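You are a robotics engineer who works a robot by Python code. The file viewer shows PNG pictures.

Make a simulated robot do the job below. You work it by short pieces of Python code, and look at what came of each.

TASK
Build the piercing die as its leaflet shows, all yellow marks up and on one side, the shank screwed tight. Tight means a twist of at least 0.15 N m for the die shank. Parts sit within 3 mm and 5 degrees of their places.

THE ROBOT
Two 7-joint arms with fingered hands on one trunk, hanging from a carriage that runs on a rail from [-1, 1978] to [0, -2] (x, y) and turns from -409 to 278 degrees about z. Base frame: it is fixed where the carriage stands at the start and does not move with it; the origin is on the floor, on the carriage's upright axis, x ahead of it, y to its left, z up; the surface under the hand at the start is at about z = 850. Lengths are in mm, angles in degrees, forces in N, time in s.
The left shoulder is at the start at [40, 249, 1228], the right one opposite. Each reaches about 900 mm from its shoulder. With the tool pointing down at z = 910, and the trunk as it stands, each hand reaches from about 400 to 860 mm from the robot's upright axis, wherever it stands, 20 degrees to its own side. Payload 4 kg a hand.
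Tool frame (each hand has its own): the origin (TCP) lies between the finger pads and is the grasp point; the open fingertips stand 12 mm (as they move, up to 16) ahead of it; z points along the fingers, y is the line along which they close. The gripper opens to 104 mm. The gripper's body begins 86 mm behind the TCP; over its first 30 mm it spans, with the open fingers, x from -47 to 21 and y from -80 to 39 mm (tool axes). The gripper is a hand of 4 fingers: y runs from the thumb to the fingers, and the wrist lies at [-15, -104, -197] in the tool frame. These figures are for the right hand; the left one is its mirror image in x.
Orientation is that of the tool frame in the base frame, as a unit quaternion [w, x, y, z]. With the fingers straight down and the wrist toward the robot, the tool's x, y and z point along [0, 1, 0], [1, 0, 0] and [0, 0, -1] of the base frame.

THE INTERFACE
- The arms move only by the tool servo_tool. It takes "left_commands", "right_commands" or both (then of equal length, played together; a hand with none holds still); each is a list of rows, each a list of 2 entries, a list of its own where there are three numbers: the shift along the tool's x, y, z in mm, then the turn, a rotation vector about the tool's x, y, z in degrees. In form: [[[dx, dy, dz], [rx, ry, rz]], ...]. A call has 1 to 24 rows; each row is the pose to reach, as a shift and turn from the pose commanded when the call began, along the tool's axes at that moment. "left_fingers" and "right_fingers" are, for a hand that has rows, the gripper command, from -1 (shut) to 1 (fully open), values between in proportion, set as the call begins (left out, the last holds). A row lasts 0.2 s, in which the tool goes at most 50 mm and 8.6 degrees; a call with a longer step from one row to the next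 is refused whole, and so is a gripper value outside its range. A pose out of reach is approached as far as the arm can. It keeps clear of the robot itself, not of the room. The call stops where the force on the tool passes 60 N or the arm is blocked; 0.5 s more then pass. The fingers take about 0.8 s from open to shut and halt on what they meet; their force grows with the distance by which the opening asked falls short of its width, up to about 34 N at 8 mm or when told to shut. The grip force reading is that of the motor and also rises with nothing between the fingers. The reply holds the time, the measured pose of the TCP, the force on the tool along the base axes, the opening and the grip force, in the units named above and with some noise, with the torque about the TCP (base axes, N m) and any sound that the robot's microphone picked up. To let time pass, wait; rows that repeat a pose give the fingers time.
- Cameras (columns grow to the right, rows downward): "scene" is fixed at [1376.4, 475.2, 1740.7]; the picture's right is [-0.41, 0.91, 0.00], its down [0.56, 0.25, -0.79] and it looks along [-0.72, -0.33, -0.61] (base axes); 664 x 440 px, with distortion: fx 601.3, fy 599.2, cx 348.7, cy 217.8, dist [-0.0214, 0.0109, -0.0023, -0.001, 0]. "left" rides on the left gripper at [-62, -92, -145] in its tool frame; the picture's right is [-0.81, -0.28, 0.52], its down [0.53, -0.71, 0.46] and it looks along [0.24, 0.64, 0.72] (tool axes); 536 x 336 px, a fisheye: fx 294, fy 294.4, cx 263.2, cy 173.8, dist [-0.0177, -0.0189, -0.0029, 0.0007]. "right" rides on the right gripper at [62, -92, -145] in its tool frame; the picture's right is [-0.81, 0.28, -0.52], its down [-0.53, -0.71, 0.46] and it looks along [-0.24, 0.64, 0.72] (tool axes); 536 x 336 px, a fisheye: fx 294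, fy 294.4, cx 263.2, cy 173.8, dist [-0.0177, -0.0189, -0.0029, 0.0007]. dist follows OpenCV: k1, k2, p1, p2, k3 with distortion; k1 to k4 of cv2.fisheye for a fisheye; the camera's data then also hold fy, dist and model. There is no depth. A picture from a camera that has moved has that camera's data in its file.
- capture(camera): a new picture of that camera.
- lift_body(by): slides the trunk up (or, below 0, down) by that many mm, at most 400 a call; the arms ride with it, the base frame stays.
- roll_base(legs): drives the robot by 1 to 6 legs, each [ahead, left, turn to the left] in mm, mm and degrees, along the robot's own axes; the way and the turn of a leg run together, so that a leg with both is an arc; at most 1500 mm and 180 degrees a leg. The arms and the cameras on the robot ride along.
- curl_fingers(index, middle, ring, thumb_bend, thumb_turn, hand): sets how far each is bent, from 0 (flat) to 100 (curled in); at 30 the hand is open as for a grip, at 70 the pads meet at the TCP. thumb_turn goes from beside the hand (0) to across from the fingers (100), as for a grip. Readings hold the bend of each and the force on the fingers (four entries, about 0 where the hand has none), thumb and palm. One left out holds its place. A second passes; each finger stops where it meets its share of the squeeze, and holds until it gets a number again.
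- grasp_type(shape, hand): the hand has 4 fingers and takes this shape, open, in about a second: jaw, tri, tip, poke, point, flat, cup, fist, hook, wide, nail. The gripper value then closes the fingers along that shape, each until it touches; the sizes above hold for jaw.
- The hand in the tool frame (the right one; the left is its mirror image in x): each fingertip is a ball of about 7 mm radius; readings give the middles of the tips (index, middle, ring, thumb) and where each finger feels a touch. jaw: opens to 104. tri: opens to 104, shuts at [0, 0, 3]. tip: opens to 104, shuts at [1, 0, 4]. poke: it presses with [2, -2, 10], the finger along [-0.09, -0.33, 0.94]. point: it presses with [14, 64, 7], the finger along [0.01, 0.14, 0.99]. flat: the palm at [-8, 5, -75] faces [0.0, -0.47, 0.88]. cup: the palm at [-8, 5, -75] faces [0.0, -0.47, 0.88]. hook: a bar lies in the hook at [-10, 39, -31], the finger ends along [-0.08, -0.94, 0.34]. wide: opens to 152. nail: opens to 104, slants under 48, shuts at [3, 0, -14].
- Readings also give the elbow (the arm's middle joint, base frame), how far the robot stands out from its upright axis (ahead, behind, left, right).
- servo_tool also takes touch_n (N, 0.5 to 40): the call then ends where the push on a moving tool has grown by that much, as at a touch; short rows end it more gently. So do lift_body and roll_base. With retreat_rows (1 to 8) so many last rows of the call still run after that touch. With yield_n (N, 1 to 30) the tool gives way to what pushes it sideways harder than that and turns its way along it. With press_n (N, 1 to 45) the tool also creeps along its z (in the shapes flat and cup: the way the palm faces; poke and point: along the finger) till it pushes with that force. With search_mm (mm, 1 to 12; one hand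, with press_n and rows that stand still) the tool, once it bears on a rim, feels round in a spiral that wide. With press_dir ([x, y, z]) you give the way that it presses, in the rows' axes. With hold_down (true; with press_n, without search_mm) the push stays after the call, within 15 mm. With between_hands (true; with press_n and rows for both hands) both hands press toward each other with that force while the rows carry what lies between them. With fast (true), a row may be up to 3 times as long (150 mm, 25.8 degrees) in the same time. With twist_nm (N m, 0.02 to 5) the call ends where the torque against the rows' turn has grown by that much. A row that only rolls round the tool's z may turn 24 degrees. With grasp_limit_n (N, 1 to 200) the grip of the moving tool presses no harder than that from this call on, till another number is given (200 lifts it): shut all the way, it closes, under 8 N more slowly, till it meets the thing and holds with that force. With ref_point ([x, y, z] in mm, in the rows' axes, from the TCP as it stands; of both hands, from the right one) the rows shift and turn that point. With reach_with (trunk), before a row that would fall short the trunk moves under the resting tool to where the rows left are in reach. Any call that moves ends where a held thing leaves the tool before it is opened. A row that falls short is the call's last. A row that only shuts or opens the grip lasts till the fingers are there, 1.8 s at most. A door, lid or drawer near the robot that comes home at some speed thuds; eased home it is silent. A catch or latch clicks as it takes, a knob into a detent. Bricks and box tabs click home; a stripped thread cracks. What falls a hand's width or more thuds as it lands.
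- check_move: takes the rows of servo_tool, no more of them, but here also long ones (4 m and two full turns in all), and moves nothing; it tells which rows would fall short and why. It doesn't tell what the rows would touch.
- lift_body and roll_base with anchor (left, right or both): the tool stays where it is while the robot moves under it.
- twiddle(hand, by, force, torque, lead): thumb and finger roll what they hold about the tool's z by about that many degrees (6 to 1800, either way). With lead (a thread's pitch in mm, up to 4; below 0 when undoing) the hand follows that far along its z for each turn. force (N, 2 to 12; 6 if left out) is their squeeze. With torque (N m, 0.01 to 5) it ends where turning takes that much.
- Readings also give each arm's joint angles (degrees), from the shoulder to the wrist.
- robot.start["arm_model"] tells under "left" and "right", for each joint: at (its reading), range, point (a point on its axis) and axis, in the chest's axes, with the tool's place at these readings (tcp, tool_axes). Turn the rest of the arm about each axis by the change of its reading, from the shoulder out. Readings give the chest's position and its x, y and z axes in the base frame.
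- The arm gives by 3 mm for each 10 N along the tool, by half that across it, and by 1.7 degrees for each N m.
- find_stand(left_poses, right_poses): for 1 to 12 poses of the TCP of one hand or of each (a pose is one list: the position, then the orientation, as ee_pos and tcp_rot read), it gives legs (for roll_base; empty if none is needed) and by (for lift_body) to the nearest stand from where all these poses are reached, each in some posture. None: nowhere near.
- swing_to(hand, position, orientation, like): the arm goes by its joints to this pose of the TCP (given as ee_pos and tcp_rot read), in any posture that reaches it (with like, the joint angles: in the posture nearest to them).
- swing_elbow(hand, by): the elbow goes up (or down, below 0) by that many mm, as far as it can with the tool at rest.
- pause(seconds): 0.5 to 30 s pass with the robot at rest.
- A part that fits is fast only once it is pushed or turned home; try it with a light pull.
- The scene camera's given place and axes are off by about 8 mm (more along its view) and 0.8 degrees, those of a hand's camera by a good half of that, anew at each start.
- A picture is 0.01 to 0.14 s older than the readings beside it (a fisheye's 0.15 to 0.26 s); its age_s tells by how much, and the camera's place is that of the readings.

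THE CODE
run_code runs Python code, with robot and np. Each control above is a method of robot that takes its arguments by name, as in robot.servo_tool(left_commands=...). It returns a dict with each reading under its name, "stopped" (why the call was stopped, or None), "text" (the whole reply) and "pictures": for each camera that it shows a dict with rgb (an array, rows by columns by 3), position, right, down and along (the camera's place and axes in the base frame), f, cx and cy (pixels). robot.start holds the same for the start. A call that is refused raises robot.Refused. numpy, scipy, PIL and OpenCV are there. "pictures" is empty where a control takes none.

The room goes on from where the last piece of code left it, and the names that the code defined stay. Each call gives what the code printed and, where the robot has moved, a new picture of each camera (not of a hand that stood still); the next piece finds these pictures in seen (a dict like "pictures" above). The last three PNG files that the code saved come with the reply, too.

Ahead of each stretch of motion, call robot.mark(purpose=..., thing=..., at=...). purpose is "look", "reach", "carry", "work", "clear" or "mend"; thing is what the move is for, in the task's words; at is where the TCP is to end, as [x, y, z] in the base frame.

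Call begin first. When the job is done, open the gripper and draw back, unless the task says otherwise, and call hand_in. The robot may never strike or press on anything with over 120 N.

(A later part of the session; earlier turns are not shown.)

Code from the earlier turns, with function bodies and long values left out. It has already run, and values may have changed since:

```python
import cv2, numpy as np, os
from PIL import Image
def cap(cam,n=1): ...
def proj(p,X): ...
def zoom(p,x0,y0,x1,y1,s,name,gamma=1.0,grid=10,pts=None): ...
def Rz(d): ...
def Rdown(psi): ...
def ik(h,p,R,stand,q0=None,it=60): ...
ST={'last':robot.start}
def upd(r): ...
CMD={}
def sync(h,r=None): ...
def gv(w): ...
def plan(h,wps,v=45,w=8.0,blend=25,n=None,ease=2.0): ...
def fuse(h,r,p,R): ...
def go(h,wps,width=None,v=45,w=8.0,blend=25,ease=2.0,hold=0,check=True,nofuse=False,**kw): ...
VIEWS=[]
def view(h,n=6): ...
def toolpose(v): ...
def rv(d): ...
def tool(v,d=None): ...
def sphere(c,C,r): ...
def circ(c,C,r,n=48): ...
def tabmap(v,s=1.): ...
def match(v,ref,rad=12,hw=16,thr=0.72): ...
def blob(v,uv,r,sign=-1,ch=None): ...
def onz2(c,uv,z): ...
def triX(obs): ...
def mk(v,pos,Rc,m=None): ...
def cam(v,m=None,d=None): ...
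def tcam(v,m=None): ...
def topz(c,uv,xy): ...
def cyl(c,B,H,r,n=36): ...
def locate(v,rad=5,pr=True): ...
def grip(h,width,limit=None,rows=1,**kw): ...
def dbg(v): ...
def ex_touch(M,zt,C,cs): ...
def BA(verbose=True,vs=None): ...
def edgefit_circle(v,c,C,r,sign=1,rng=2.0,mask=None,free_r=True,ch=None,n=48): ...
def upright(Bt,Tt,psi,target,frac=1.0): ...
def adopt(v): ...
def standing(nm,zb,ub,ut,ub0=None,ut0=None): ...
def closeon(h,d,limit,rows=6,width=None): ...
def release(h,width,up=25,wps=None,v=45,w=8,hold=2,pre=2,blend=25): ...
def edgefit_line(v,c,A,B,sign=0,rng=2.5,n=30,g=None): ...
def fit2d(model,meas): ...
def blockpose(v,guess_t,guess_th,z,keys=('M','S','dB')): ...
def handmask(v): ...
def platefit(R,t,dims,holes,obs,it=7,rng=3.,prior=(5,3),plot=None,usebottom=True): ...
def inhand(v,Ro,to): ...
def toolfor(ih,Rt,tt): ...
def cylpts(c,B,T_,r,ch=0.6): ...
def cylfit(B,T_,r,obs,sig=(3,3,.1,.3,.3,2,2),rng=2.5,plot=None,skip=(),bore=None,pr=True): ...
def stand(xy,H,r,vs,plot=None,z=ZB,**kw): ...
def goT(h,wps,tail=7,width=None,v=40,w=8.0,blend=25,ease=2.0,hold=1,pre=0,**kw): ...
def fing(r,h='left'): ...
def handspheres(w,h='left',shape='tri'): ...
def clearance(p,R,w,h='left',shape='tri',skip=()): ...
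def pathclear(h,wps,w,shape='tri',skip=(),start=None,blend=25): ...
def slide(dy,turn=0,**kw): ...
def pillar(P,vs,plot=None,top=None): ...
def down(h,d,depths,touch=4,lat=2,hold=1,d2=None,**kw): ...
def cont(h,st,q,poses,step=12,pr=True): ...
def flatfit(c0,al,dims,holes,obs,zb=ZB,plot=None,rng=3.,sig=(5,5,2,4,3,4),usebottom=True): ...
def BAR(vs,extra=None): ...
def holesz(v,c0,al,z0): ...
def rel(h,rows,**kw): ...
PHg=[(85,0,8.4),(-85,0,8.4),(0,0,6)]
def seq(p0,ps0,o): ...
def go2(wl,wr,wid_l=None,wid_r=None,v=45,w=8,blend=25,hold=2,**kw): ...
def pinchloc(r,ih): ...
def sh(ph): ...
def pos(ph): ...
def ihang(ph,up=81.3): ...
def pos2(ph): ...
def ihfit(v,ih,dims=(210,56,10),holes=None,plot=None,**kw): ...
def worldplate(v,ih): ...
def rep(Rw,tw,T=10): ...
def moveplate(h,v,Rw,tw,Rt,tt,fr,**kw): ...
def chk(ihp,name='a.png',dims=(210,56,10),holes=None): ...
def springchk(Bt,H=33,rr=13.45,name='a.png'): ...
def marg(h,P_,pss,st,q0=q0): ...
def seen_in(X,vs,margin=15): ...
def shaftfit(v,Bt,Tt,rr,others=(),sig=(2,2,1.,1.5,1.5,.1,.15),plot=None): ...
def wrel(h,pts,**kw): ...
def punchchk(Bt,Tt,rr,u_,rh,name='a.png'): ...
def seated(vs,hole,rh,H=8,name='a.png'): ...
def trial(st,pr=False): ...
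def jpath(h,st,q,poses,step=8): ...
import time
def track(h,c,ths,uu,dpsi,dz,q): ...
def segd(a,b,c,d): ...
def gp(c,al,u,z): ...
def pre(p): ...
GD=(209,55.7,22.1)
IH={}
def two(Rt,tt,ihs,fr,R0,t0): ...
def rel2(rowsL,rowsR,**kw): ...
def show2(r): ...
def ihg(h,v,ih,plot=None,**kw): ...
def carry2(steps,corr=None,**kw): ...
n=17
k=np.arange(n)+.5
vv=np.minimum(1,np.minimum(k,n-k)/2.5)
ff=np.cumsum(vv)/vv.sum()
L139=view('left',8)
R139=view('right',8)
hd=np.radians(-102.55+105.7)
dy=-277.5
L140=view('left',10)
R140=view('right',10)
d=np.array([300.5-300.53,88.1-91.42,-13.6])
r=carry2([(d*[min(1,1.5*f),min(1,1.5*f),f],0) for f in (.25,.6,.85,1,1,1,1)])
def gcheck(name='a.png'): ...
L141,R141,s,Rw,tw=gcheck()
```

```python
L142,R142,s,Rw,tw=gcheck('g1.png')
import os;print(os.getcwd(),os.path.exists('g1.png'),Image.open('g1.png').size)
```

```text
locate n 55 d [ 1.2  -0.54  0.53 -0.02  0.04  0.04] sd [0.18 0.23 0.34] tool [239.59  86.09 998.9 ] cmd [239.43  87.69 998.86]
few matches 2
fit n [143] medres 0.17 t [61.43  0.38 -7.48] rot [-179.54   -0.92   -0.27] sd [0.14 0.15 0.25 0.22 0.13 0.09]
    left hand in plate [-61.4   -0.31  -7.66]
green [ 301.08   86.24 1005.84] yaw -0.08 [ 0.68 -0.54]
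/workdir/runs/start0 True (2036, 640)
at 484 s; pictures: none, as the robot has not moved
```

View /workdir/runs/start0/g1.png

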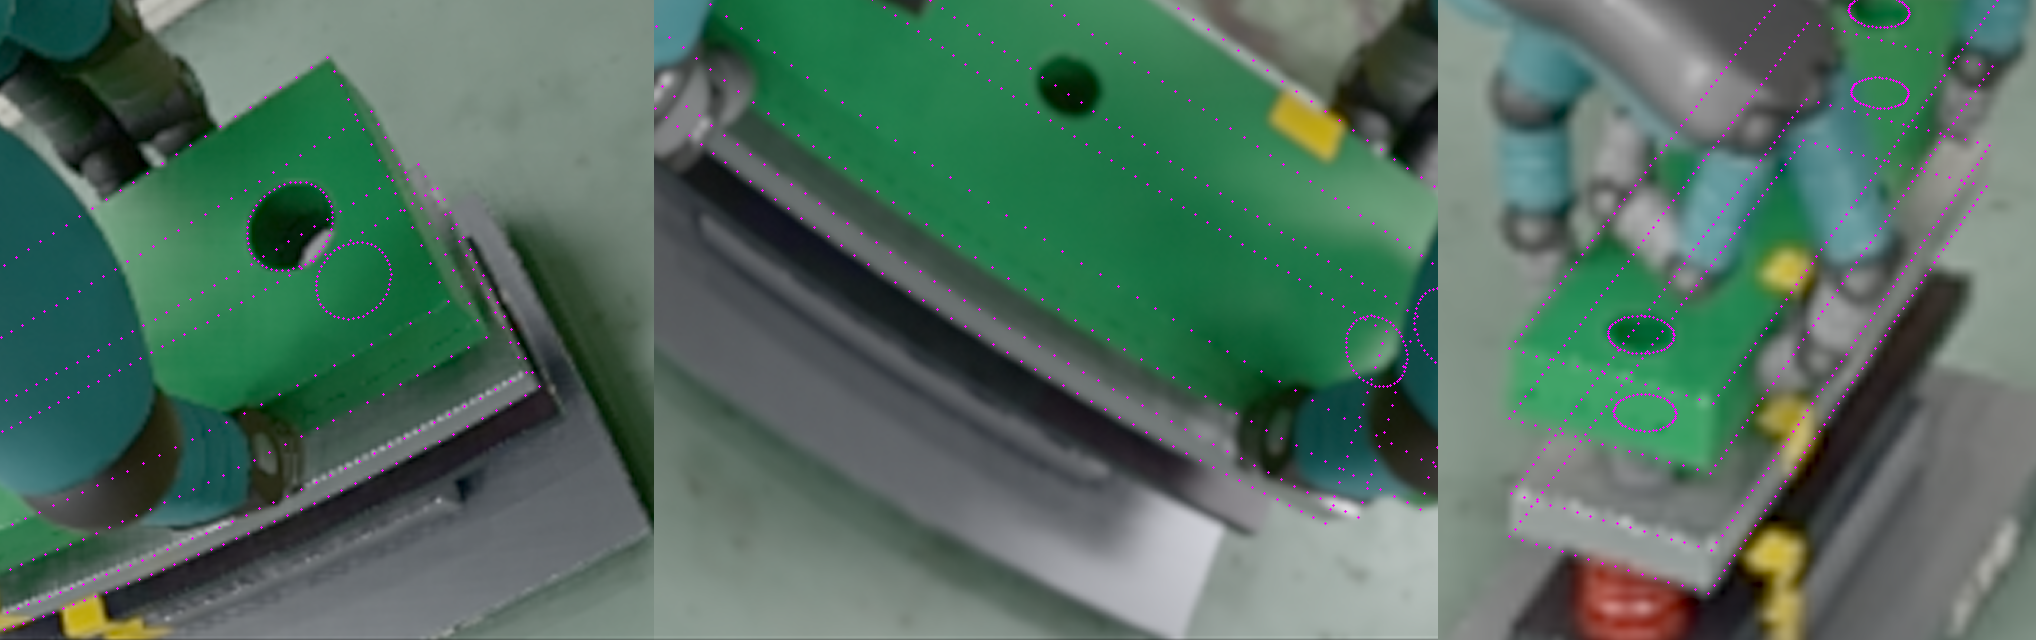

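```python
d=np.array([-.5,1.4,0])
r=carry2([(d,0),(d,0)]+[(d+[0,0,-z],0) for z in (2,4,6,8,9.5,9.5,9.5)],touch_n=4)
L143,R143,s,Rw,tw=gcheck('g1.png')
Image.open('g1.png').resize((1527,480)).save('a.png')
```

```text
t=486.3 stop: None | left [238.6  87.7 989.3] psi -89.7 zax [-0.34  0.11] F [-0.7, -1.4, -2.6] T [-0.01, -0.04, -0.18] w 43.7 g 26.3
   mean F [0.52, -1.87, -3.25] touch [[-9.7, 27.5, 3.7], [8.0, 27.7, 3.7], None, [-1.0, -28.5, 2.4]] ff [14.2, 13.2, 0.0, 0.0, 25.7, 0.0]
t=486.3 stop: None | right [362.6  88.9 989.8] psi 90.6 zax [0.34 0.  ] F [0.6, 1.0, -2.4] T [0.02, -0.01, -0.07] w 44.0 g 26.1
   mean F [0.41, 1.03, -3.13] touch [[8.0, 27.1, 4.7], [-8.2, 27.5, 4.1], None, [-0.5, -28.1, 2.7]] ff [13.4, 13.1, 0.1, 0.0, 25.4, 0.0]
locate n 52 d [-0.09  0.74  0.51 -0.03  0.1  -0.02] sd [0.18 0.23 0.35] tool [238.84  88.46 990.09] cmd [238.93  89.09 989.36]
few matches 3
fit n [142] medres 0.16 t [60.96  0.6  -7.63] rot [-179.73   -0.71    0.12] sd [0.13 0.13 0.23 0.2  0.13 0.09]
    left hand in plate [-60.98   0.09  -7.55]
green [299.87  88.27 997.2 ] yaw -0.06 [ 0.42 -0.24]
at 486 s; pictures: scene, right, left, a.png
```

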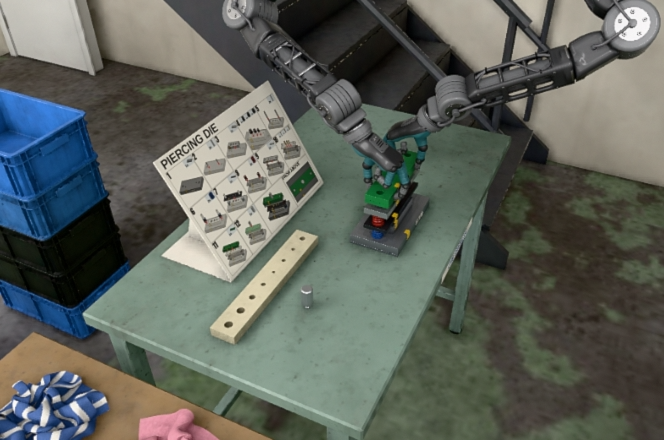

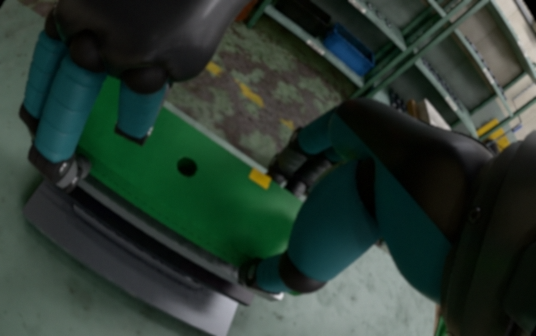

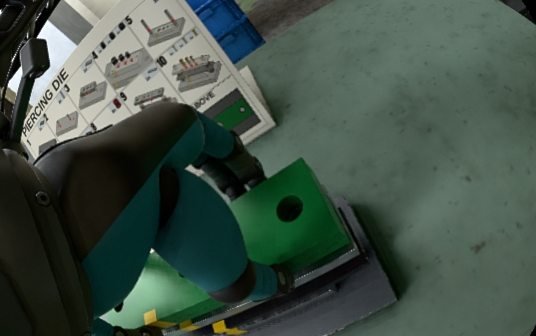

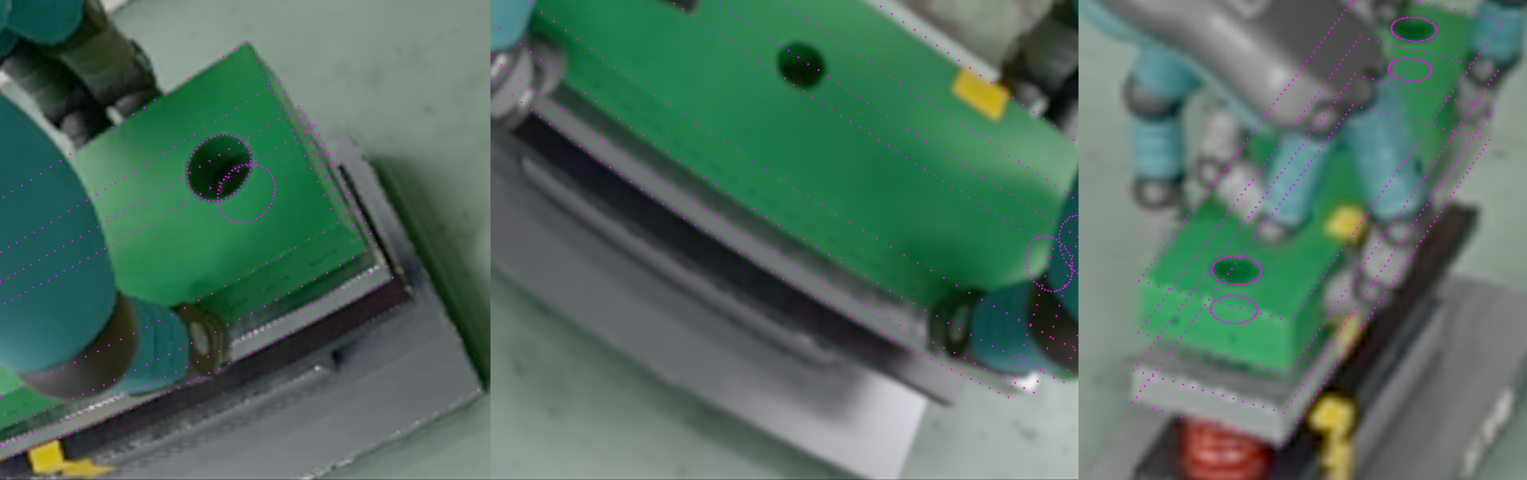

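```python
r=carry2([((.3*z/20,-.4*z/20,-z),0) for z in (2.5,5,7,9,11,13,15,17,19,21,22,22,22)],touch_n=5)
L144,R144,s,Rw,tw=gcheck('g1.png')
Image.open('g1.png').resize((1527,480)).save('a.png')
```

```text
t=488.8 stop: stopped in row 10 (right hand): the force on the tool changed by as much as was asked; the commanded pose now lies on the row's line, as far along as the tool got | left [240.9  85.3 978.5] psi -89.4 zax [-0.11 -0.46] F [-0.4, 0.4, 2.4] T [-0.1, -0.02, 0.08] w 39.2 g 26.1
   mean F None touch [[-8.1, 27.4, 3.3], [6.1, 26.5, 9.6], None, [-1.4, -29.3, 3.0]] ff [13.2, 12.6, 0.0, 0.0, 26.0, 0.1]
t=488.8 stop: stopped in row 10 (right hand): the force on the tool changed by as much as was asked; the commanded pose now lies on the row's line, as far along as the tool got | right [363.5  89.8 977.9] psi 90.5 zax [0.34 0.  ] F [0.4, 0.4, 0.6] T [0.11, 0.0, -0.03] w 39.3 g 26.2
   mean F None touch [[9.2, 25.7, 3.5], [-4.8, 25.8, 9.2], None, [-1.8, -30.1, 3.2]] ff [12.2, 12.7, 0.1, 0.0, 24.8, 0.1]
locate n 55 d [ 0.09  0.85 -0.17  0.01  0.11 -0.02] sd [0.17 0.22 0.31] tool [241.25  85.95 978.55] cmd [240.9  85.3 978.5]
few matches 2
fit n [118] medres 0.34 t [ 57.7   -5.48 -14.09] rot [179.21   0.32   0.42] sd [0.16 0.16 0.39 0.24 0.2  0.1 ]
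    left hand in plate [-57.62  -5.49 -14.44]
green [298.99  92.04 992.24] yaw 0.28 [0.61 1.28]
at 489 s; pictures: scene, right, left, a.png
```

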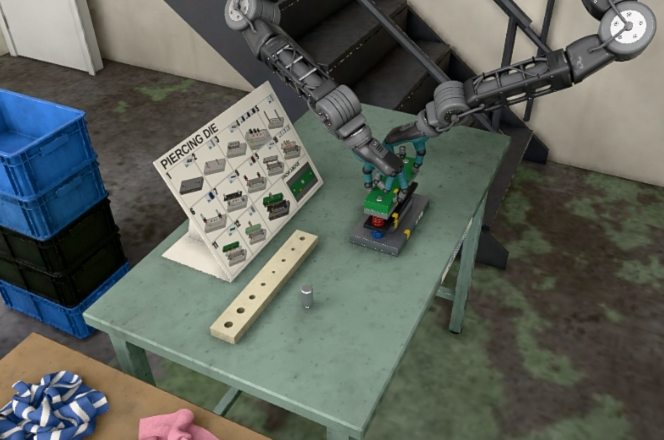

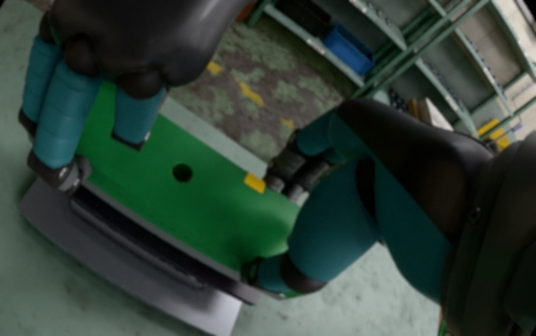

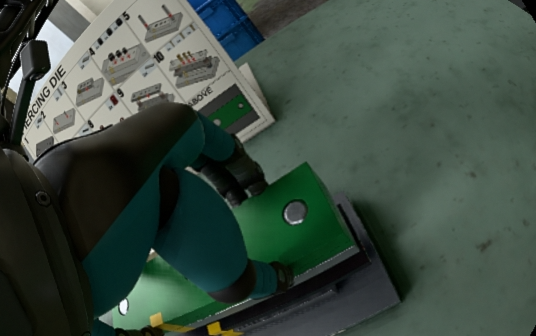

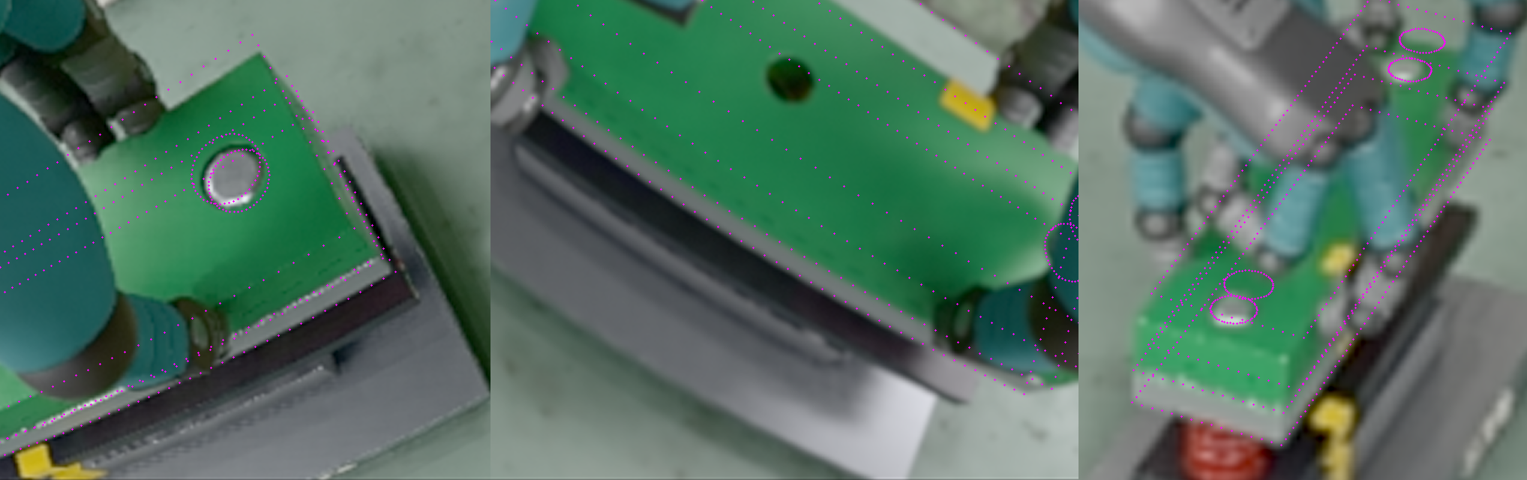

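```python
print(ST['last']['text'])
Rg_,tg_=platefit(np.eye(3),np.array([300.3,87.9,980.5]),GD,PHg,[(L144,cam(L144),1),(s,cam(s),1)],prior=(2,.5),usebottom=False,plot='a.png')
a=zoom(L144,190,140,400,336,4,None,gamma=.6,grid=0);b=zoom(R144,140,120,350,316,4,None,gamma=.6,grid=0)
Image.fromarray(np.hstack([a[:780],b[:780]])).save('b.png')
```

```text
time: 488.8
left_ee_pos: [240.9, 85.3, 978.5]
left_tcp_rot: [0.004, 1.0, 0.005, -0.001]
left_wrist_force: [-0.4, 0.4, 2.4]
left_torque: [-0.1, -0.02, 0.08]
left_gripper_width: 39.2
left_grasp_force: 26.1
left_shape: tri
left_bend: [54.0, 53.0, 100.0, 55.0, 100.0]
left_finger forces: [13.2, 12.6, 0.0, 0.0, 26.0, 0.1]
left_fingertips: [[-7.9, 27.8, 4.0], [9.4, 29.5, 4.3], [24.9, -3.6, -66.1], [-0.5, -30.1, 3.4]]
left_touch: [[-8.1, 27.4, 3.3], [6.1, 26.5, 9.6], -, [-1.4, -29.3, 3.0]]
left_joint angles: [31.5, 47.2, -90.2, 109.4, 55.6, -32.2, -32.4]
left_elbow: [140.2, 483.5, 1335.5]
right_ee_pos: [363.5, 89.8, 977.9]
right_tcp_rot: [0.003, -0.004, 1.0, 0.0]
right_wrist_force: [0.4, 0.4, 0.6]
right_torque: [0.11, 0.0, -0.03]
right_gripper_width: 39.3
right_grasp_force: 26.2
right_shape: tri
right_bend: [55.0, 54.0, 100.0, 55.0, 100.0]
right_finger forces: [12.2, 12.7, 0.1, 0.0, 24.8, 0.1]
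right_fingertips: [[9.2, 26.8, 3.5], [-8.4, 26.6, 3.9], [-24.9, -4.8, -66.0], [-1.3, -32.7, 2.7]]
right_touch: [[9.2, 25.7, 3.5], [-4.8, 25.8, 9.2], -, [-1.8, -30.1, 3.2]]
right_joint angles: [28.7, 20.2, -71.9, 85.1, 55.4, -45.5, -36.4]
right_elbow: [221.1, -312.5, 1273.2]
left joints allow a turn about the tool's z of: [80.0, -150.0]
right joints allow a turn about the tool's z of: [70.0, -150.0]
trunk travel left (down, up): [-669.0, 94.0]
robot x, y, heading: [4.2, 10.3, 3.3]
stands out: [433.0, 94.0, 532.0, 409.0]
chest position: [0.3, 7.7, 1545.2]
chest axes: [[0.9983, 0.0579, 0.0001], [-0.0579, 0.9983, 0.0], [-0.0001, 0.0, 1.0]]
stopped in row 10 (right hand): the force on the tool changed by as much as was asked; the commanded pose now lies on the row's line, as far along as the tool got
fit n [113, 122] medres 0.33 t [300.24  87.04 980.7 ] rot [-1.03 -0.32  0.5 ] sd [0.09 0.1  0.14 0.32 0.08 0.09]
at 489 s; pictures: a.png, b.png
```

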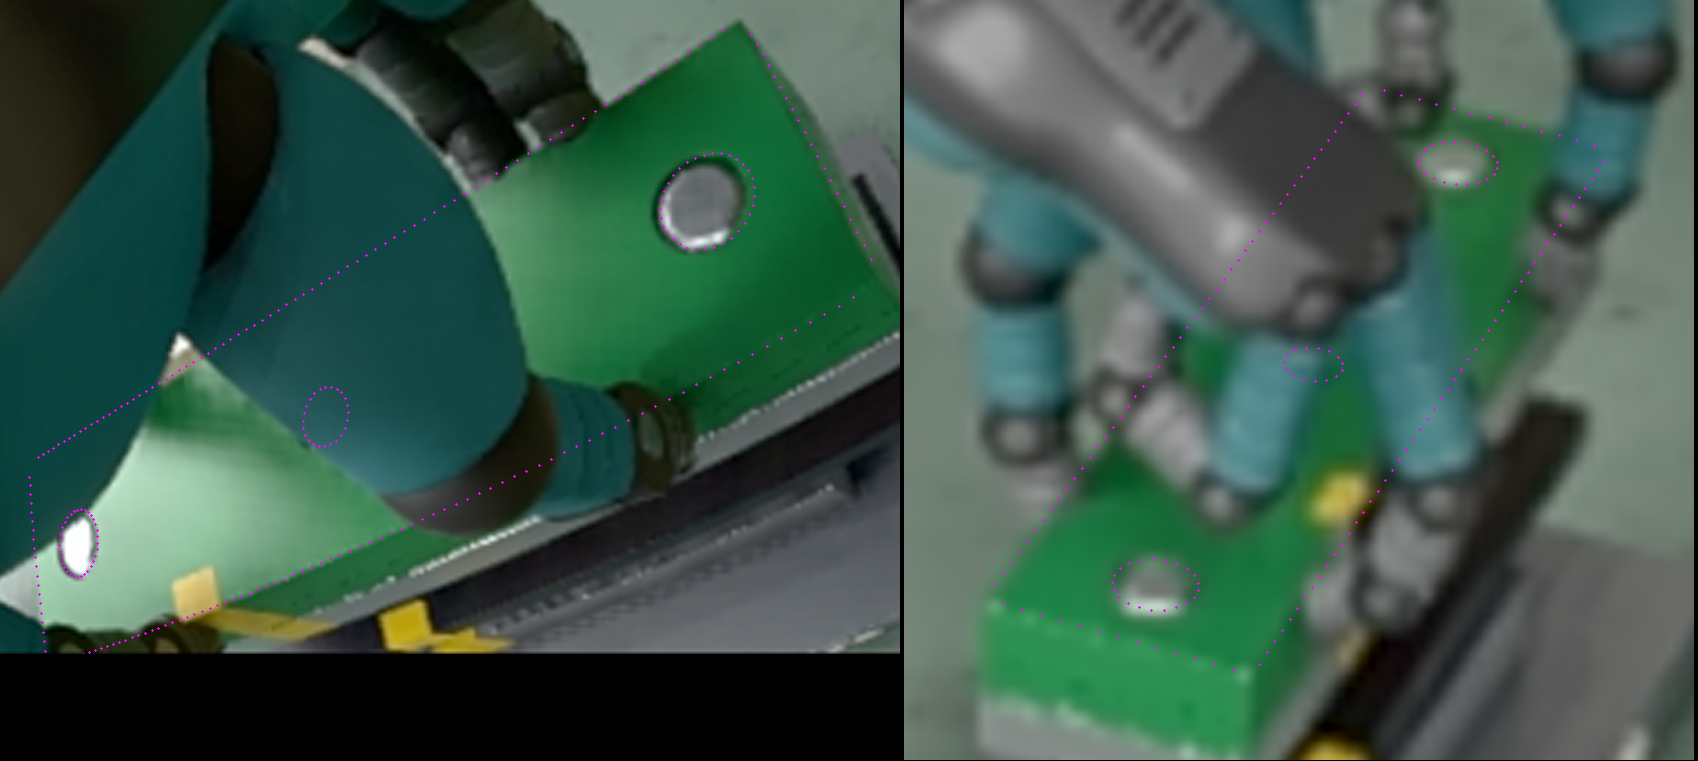

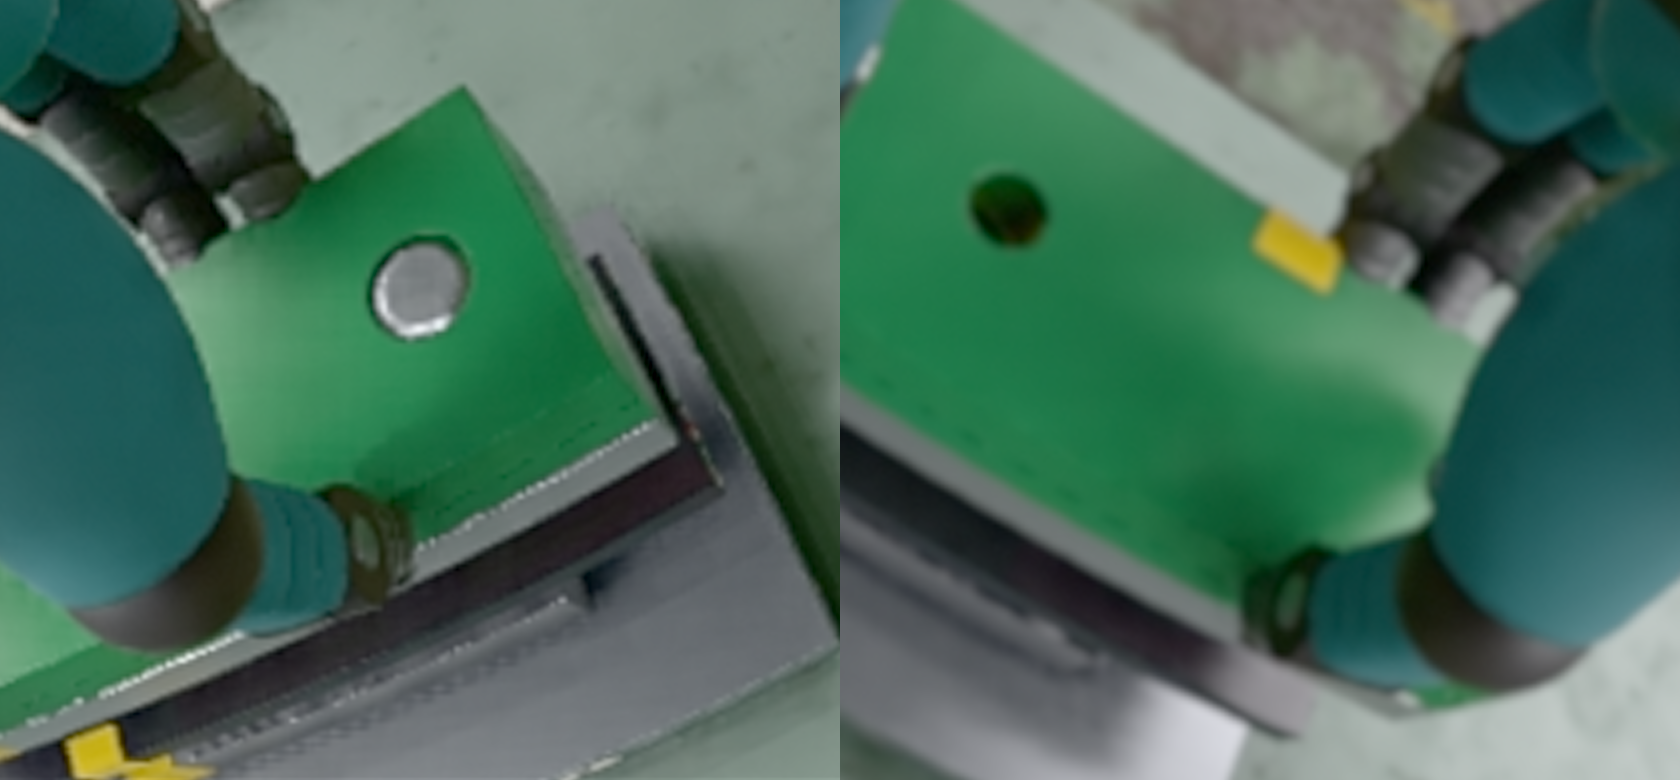

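```python
ims=[]
cands=[]
for i,v in enumerate(VIEWS):
    try:
        c=cam(v);P=np.array([634.5,36.4,870]);d=P-c['position'];q=proj(c,P)
        if d@c['along']>0 and 15<q[0]<520 and 15<q[1]<320 and handmask(v)[int(q[1]),int(q[0])]==0: cands.append((np.linalg.norm(d)/max(.3,np.hypot(*d[:2])/np.linalg.norm(d)),i,v['h'],np.round(d),np.round(q)))
    except Exception as e: pass
cands.sort(key=lambda a:a[0])
for c_ in cands[:6]: print(c_)
for c_ in cands[:3]:
    v=VIEWS[c_[1]];q=proj(cam(v),np.array([634.5,36.4,875]));ims.append(zoom(v,q[0]-28,q[1]-28,q[0]+28,q[1]+28,8.1,None,gamma=.7)[:450,:450])
q=proj(cam(s),np.array([634.5,36.4,875]));ims.append(zoom(s,q[0]-16,q[1]-16,q[0]+16,q[1]+16,14.1,None,gamma=.7)[:450,:450])
Image.fromarray(np.hstack(ims)).save('a.png')
qR=np.array(ST['last']['right_joint angles'])
for cz in (1440,1470,1500):
    for ps in (10,30,50):
        a=ik('right',(634.5,36.4,893),Rdown(ps),(8,3.3,cz),qR);print(cz,ps,'shank q',np.round(a[0]),'e %.0f m %.0f'%a[1:3],np.round(a[3][3]))
    for ps in (0,30,60,90):
        a=ik('right',(300.3,87.8,1022),Rdown(ps),(8,3.3,cz),qR);print(cz,ps,'   screw q',np.round(a[0]),'e %.0f m %.0f'%a[1:3],np.round(a[3][3]))
```

```text
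(np.float64(321.1974379649737), 65, 'left', array([  17., -206., -154.]), array([340.,  53.]))
(np.float64(351.14856446237957), 64, 'left', array([  18., -205., -173.]), array([349.,  72.]))
(np.float64(447.99887065133373), 12, 'left', array([ 333., -168., -167.]), array([ 87., 291.]))
(np.float64(462.4667274735122), 39, 'left', array([ 300., -278., -148.]), array([ 87., 194.]))
(np.float64(474.6447137098187), 38, 'left', array([ 302., -277., -164.]), array([ 95., 200.]))
(np.float64(479.5788339103741), 36, 'left', array([ 365., -143., -185.]), array([ 84., 305.]))
1440 10 shank q [ 39.   1. -55.  49.   7. -46.  45.] e 0 m 24 [ 273. -206. 1201.]
1440 30 shank q [ 42.   5. -58.  48.  29. -38.  15.] e 0 m 28 [ 284. -225. 1209.]
1440 50 shank q [ 46.   4. -60.  40.  59. -36. -25.] e 0 m 27 [ 300. -221. 1226.]
1440 0    screw q [-11.  -1. -56. 117. -40. -89.  50.] e 0 m 22 [   9. -209. 1119.]
1440 30    screw q [  3.  15. -61. 123. -12. -81.  36.] e 0 m 21 [  90. -291. 1121.]
1440 60    screw q [ 20.  26. -67. 123.  18. -69.  19.] e 0 m 21 [ 175. -347. 1157.]
1440 90    screw q [ 31.  28. -71. 117.  47. -62. -13.] e 0 m 27 [ 226. -357. 1190.]
1470 10 shank q [ 40.  -2. -55.  39.   6. -40.  45.] e 0 m 21 [ 274. -186. 1235.]
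1470 30 shank q [ 43.   1. -59.  38.  31. -32.  12.] e 0 m 24 [ 285. -203. 1243.]
1470 50 shank q [ 48.  -2. -58.  25.  67. -31. -38.] e 0 m 21 [ 301. -184. 1264.]
1470 0    screw q [-10.   1. -57. 113. -39. -85.  54.] e 0 m 24 [  13. -220. 1147.]
1470 30    screw q [  2.  15. -61. 119. -13. -76.  37.] e 0 m 25 [  81. -296. 1151.]
1470 60    screw q [ 17.  26. -67. 119.  16. -65.  17.] e 0 m 25 [ 160. -346. 1181.]
1470 90    screw q [ 29.  28. -71. 113.  46. -60. -16.] e 0 m 31 [ 214. -354. 1211.]
1500 10 shank q [ 43. -10. -53.  21.   4. -30.  45.] e 0 m 13 [ 279. -146. 1283.]
1500 30 shank q [ 46.  -8. -57.  18.  41. -22.  -1.] e 0 m 15 [ 290. -155. 1291.]
1500 50 shank q [ 48.  -2. -78.  22.  89. -24. -42.] e 29 m 20 [ 297. -181. 1290.]
1500 0    screw q [ -9.   3. -57. 109. -38. -82.  58.] e 0 m 26 [  18. -229. 1176.]
1500 30    screw q [  0.  16. -61. 115. -14. -72.  38.] e 0 m 29 [  75. -298. 1180.]
1500 60    screw q [ 14.  25. -67. 115.  14. -61.  15.] e 0 m 29 [ 148. -344. 1207.]
1500 90    screw q [ 26.  27. -71. 109.  45. -57. -19.] e 0 m 35 [ 203. -351. 1233.]
at 489 s; pictures: a.png
```

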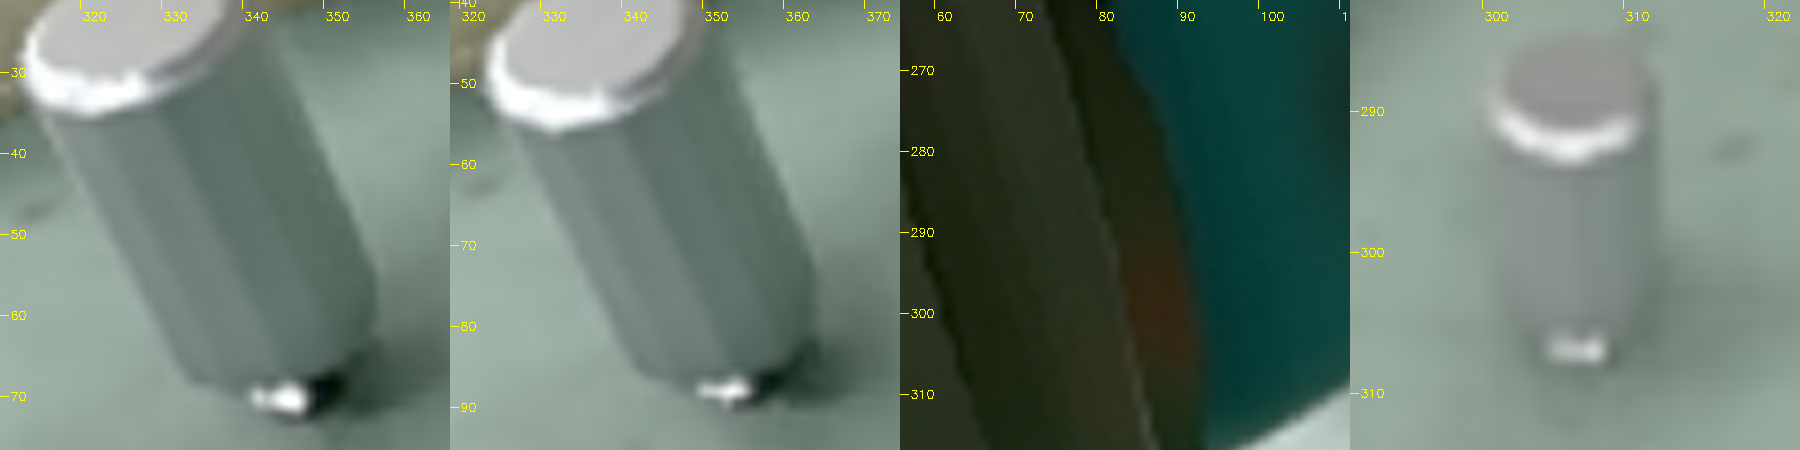

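```python
obs=[(VIEWS[i],cam(VIEWS[i])) for i in (64,65)]+[(s,cam(s))]
SB,STp,sr=cylfit(np.array([634.5,36.4,860.5]),np.array([634.5,36.4,903.]),12,obs,sig=(2,2,3,.1,.1,3,1),plot='a.png')
qL=np.array(ST['last']['left_joint angles'])
wl=[(CMD['left']['p']+[0,0,52],None),((400,160,1060),-65),((SB[0],SB[1],1026),-35)]
wr=[(CMD['right']['p']+[0,0,52],None),((270,-15,1055),60),((90,-20,1050),25)]
a,_,_=plan('left',wl,40,8,30,ease=3);b,_,_=plan('right',wr,40,8,30,n=len(a),ease=3);print(len(a))
print(robot.check_move(left_commands=a,right_commands=b)['text'])
print(jpath('left',(8,3.3,1545),qL,[(CMD['left']['p'],-90),((400,160,1060),-65),((SB[0],SB[1],1026),-35)]),jpath('right',(8,3.3,1545),qR,[(CMD['right']['p'],90),((270,-15,1055),60),((90,-20,1050),25)]))
for cz in (1445,1465):
    print(jpath('left',(8,3.3,cz),qL,[((SB[0],SB[1],945),-35),((SB[0],SB[1],893),-35),((SB[0],SB[1],1040),-35),((300,88,1030),-80)]))
    print(ik('left',(SB[0],SB[1],893),Rdown(-35),(8,3.3,cz),qL)[:3])
for i in range(len(a)):
    pl=CMD['left']['p']+CMD['left']['R']@a[i][0];pr_=CMD['right']['p']+CMD['right']['R']@b[i][0];print(np.round(pl),np.round(pr_),round(np.linalg.norm(pl-pr_)))
```

```text
cyl n [50, 50, 49] B [634.05  36.76 861.13] T [633.93  36.82 902.57] r 11.96 len 41.44 sd [0.09 0.25 0.25 0.15 0.12 0.23 0.07]
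16
every row is in reach
left fingertips at the last pose, as now bent (base frame): [[652.0, 12.0, 1019.0], [663.0, 26.0, 1019.0], [645.0, 57.0, 1089.0], [609.0, 52.0, 1020.0]]
right fingertips at the last pose, as now bent (base frame): [[110.0, -1.0, 1046.0], [118.0, -17.0, 1046.0], [96.0, -45.0, 1116.0], [61.0, -35.0, 1047.0]]
('minq6 35', 'maxstep 13', 'marg 29', array([ 45.,   6., -60.,  50.,  43., -40.,  -1.])) ('minq6 46', 'maxstep 14', 'marg 12', array([-27.,  39., -73., 130., -48., -67.,  63.]))
('minq6 32', 'maxstep 11', 'marg 16', array([ 32.,  53., -70., 128.,  57., -52., -17.]))
(array([ 47.67,   3.36, -67.52,  40.08,  50.94, -32.21,  -4.05]), np.float64(5.259844362369365e-13), np.float64(26.357704729847818))
('minq6 29', 'maxstep 14', 'marg 19', array([ 30.,  52., -71., 125.,  56., -50., -19.]))
(array([ 47.85,  -0.46, -67.44,  31.61,  55.77, -28.5 , -10.6 ]), np.float64(1.1681988281060484e-11), np.float64(22.537377827033872))
[241.  85. 985.] [364.  90. 983.] 123
[ 241.   85. 1003.] [364.  90. 997.] 123
[ 252.   91. 1030.] [ 361.   87. 1021.] 110
[ 285.  106. 1039.] [ 346.   70. 1035.] 71
[ 318.  122. 1045.] [ 328.   50. 1039.] 72
[ 351.  137. 1051.] [ 311.   30. 1044.] 114
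[ 385.  152. 1057.] [ 293.   11. 1049.] 169
[ 421.  149. 1057.] [ 274.   -8. 1053.] 215
[ 454.  132. 1052.] [ 249.  -16. 1054.] 252
[ 487.  114. 1047.] [ 220.  -16. 1054.] 297
[ 519.   97. 1043.] [ 191.  -17. 1053.] 348
[ 552.   80. 1038.] [ 162.  -18. 1052.] 402
[ 585.   63. 1033.] [ 133.  -19. 1051.] 459
[ 612.   48. 1029.] [ 109.  -19. 1051.] 508
[ 629.   40. 1027.] [  95.  -20. 1050.] 538
[ 634.   37. 1026.] [  90.  -20. 1050.] 548
at 489 s; pictures: scene, a.png
```

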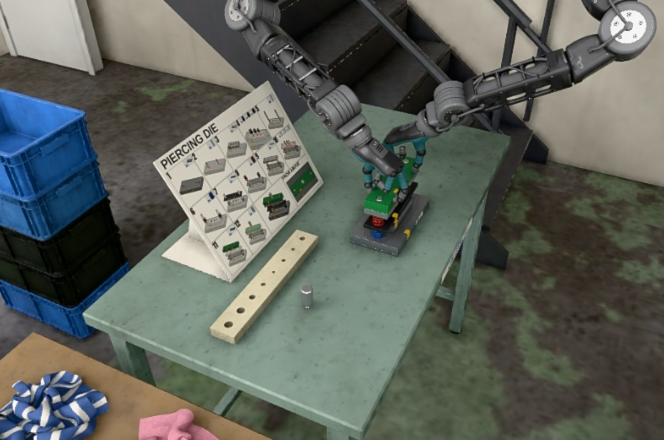

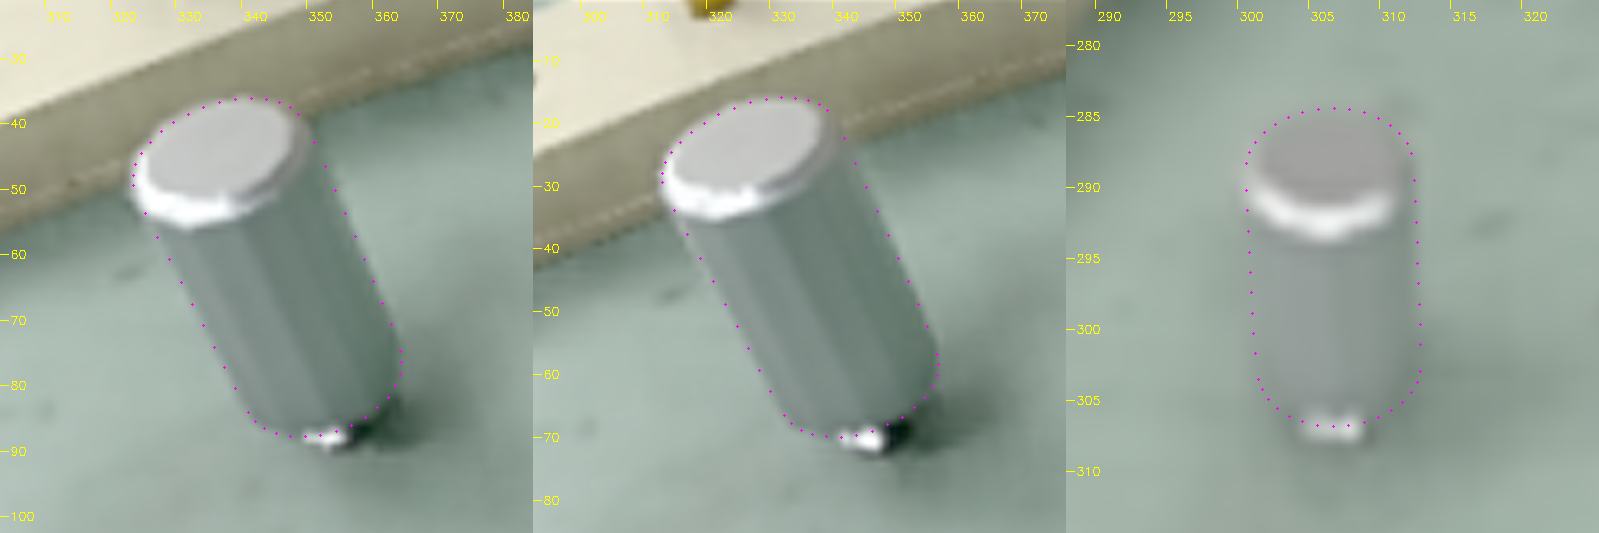

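```python
wl=[(CMD['left']['p']+[0,0,42],None),((275,185,1050),-85),((420,170,1050),-62),((SB[0],SB[1],1028),-35)]
wr=[(CMD['right']['p']+[0,0,42],None),((345,-5,1050),85),((230,-25,1055),55),((100,-15,1045),25)]
a,pl,Rl=plan('left',wl,40,8,30,ease=2.5);b,pr_,Rr=plan('right',wr,40,8,30,n=len(a),ease=2.5);print(len(a))
dm=1e9
for i in range(len(a)):
    S=[]
    for h,rw in (('left',a[i]),('right',b[i])):
        p=CMD[h]['p']+CMD[h]['R']@rw[0];R=CMD[h]['R']@rv(np.array(rw[1]));q=handspheres(76,h,'tri');S.append((q[:,:3]@R.T+p,q[:,3]))
    d=(np.linalg.norm(S[0][0][:,None]-S[1][0][None],axis=2)-S[0][1][:,None]-S[1][1][None]).min();dm=min(dm,d)
print('min gap',dm)
Zr=[[0,0,0],[0,0,0]];a=[Zr]*2+a+[a[-1]];b=[Zr]*2+b+[b[-1]]
t=robot.check_move(left_commands=a,right_commands=b)['text'];print(t[:80])
if dm>25 and 'every row' in t:
    robot.mark(purpose='clear',thing='green top plate',at=[float(x) for x in pl])
    r=upd(robot.servo_tool(left_commands=a,right_commands=b,left_fingers=gv(76),right_fingers=gv(76),grasp_limit_n=200))
    if r['stopped']: sync('left');sync('right')
    else: CMD['left'].update(p=pl,R=Rl);CMD['right'].update(p=pr_,R=Rr)
    show2(r);print(r['left_joint angles'],r['right_joint angles'],r['right_elbow'])
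```

```text
16
min gap 36.607586883754166
every row is in reach
left fingertips at the last pose, as now bent (base frame)
t=495.5 stop: None | left [ 633.1   34.7 1025. ] psi -35.0 zax [-0.06  0.61] F [-0.6, -0.1, 0.5] T [-0.01, -0.04, -0.01] w 78.6 g 0.1
   mean F None touch None ff [0.0, 0.0, 0.0, 0.0, 0.1, 0.1]
t=495.5 stop: None | right [ 100.   -16.4 1045.5] psi 25.3 zax [-0.22 -0.13] F [-0.1, 0.4, 0.5] T [-0.01, -0.01, -0.03] w 75.8 g 0.1
   mean F None touch None ff [0.0, 0.0, 0.1, 0.1, 0.0, 0.0]
[50.2, 7.7, -71.7, 49.1, 49.4, -36.3, 3.9] [-38.1, 33.0, -60.1, 129.1, -47.8, -58.8, 53.7] [-98.9, -401.6, 1313.5]
at 496 s; pictures: scene, right, left
```

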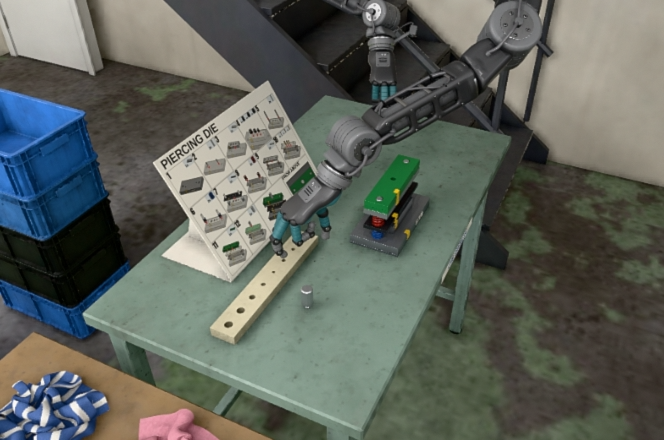

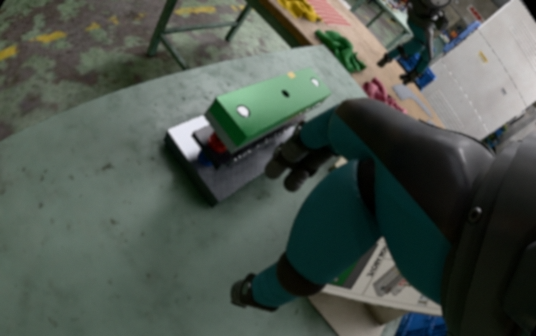

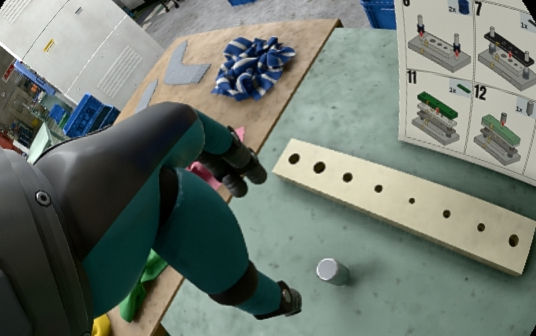

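```python
s=cap('scene',10);R145=view('right',10);locate(R145);L145=view('left',8);locate(L145)
Rgp,tgp=platefit(np.eye(3),np.array([300.3,87.8,980.3]),GD,PHg,[(R145,cam(R145),1),(s,cam(s),1)],prior=(2,.4),usebottom=False,plot='a.png')
robot.mark(purpose='reach',thing='die shank',at=[634,36.8,894])
r=upd(robot.grasp_type(shape='tip',hand='left'))
r=upd(robot.lift_body(by=-88));sync('left');sync('right');show2(r);print(r['left_fingertips'],r['chest position'])
time.sleep(.3)
L146=view('left',10);locate(L146);s=cap('scene',8)
SB2,ST2,_=cylfit(SB,STp,12,[(L146,cam(L146)),(L145,cam(L145))],sig=(2,2,.1,.1,.1,.3,.1),plot='b.png')
```

```text
locate n 19 d [ 0.39  0.65  0.6   0.02 -0.   -0.04] sd [0.3  0.28 0.47] tool [  99.97  -15.32 1046.13] cmd [ 100.  -15. 1045.]
locate n 71 d [ 0.3   0.64  0.15  0.03 -0.02 -0.03] sd [0.2  0.15 0.23] tool [ 633.78   35.28 1025.45] cmd [ 634.05   36.76 1028.  ]
fit n [287, 185] medres 0.24 t [301.31  87.2  981.3 ] rot [-0.5  -0.21  0.76] sd [0.14 0.06 0.09 0.27 0.07 0.06]
t=498.0 stop: None | left [635.6  35.6 938. ] psi -35.1 zax [0.04 0.67] F [0.2, -0.8, 0.0] T [0.06, 0.0, 0.0] w 93.6 g 0.1
   mean F None touch None ff [0.0, 0.1, 0.1, 0.1, 0.0, 0.1]
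t=498.0 stop: None | right [ 99.3 -16.  957.7] psi 25.3 zax [-0.22 -0.13] F [-0.3, -0.3, 0.3] T [-0.01, -0.01, 0.01] w 75.8 g 0.1
   mean F None touch None ff [0.0, 0.1, 0.0, 0.1, 0.0, 0.0]
[[0.4, 58.3, 1.5], [9.1, -3.3, -47.2], [25.0, -7.1, -56.0], [0.9, -58.9, 1.0]] [0.8, 6.9, 1456.4]
locate n 47 d [-1.08  0.38  0.5  -0.06 -0.    0.03] sd [0.15 0.13 0.2 ] tool [634.29  35.2  938.12] cmd [635.6  35.6 938. ]
cyl n [49, 47] B [633.43  36.84 861.13] T [633.28  36.88 902.42] r 12.02 len 41.29 sd [0.15 0.07 0.1  0.1  0.09 0.29 0.05]
at 500 s; pictures: scene, right, left, a.png, b.png
```

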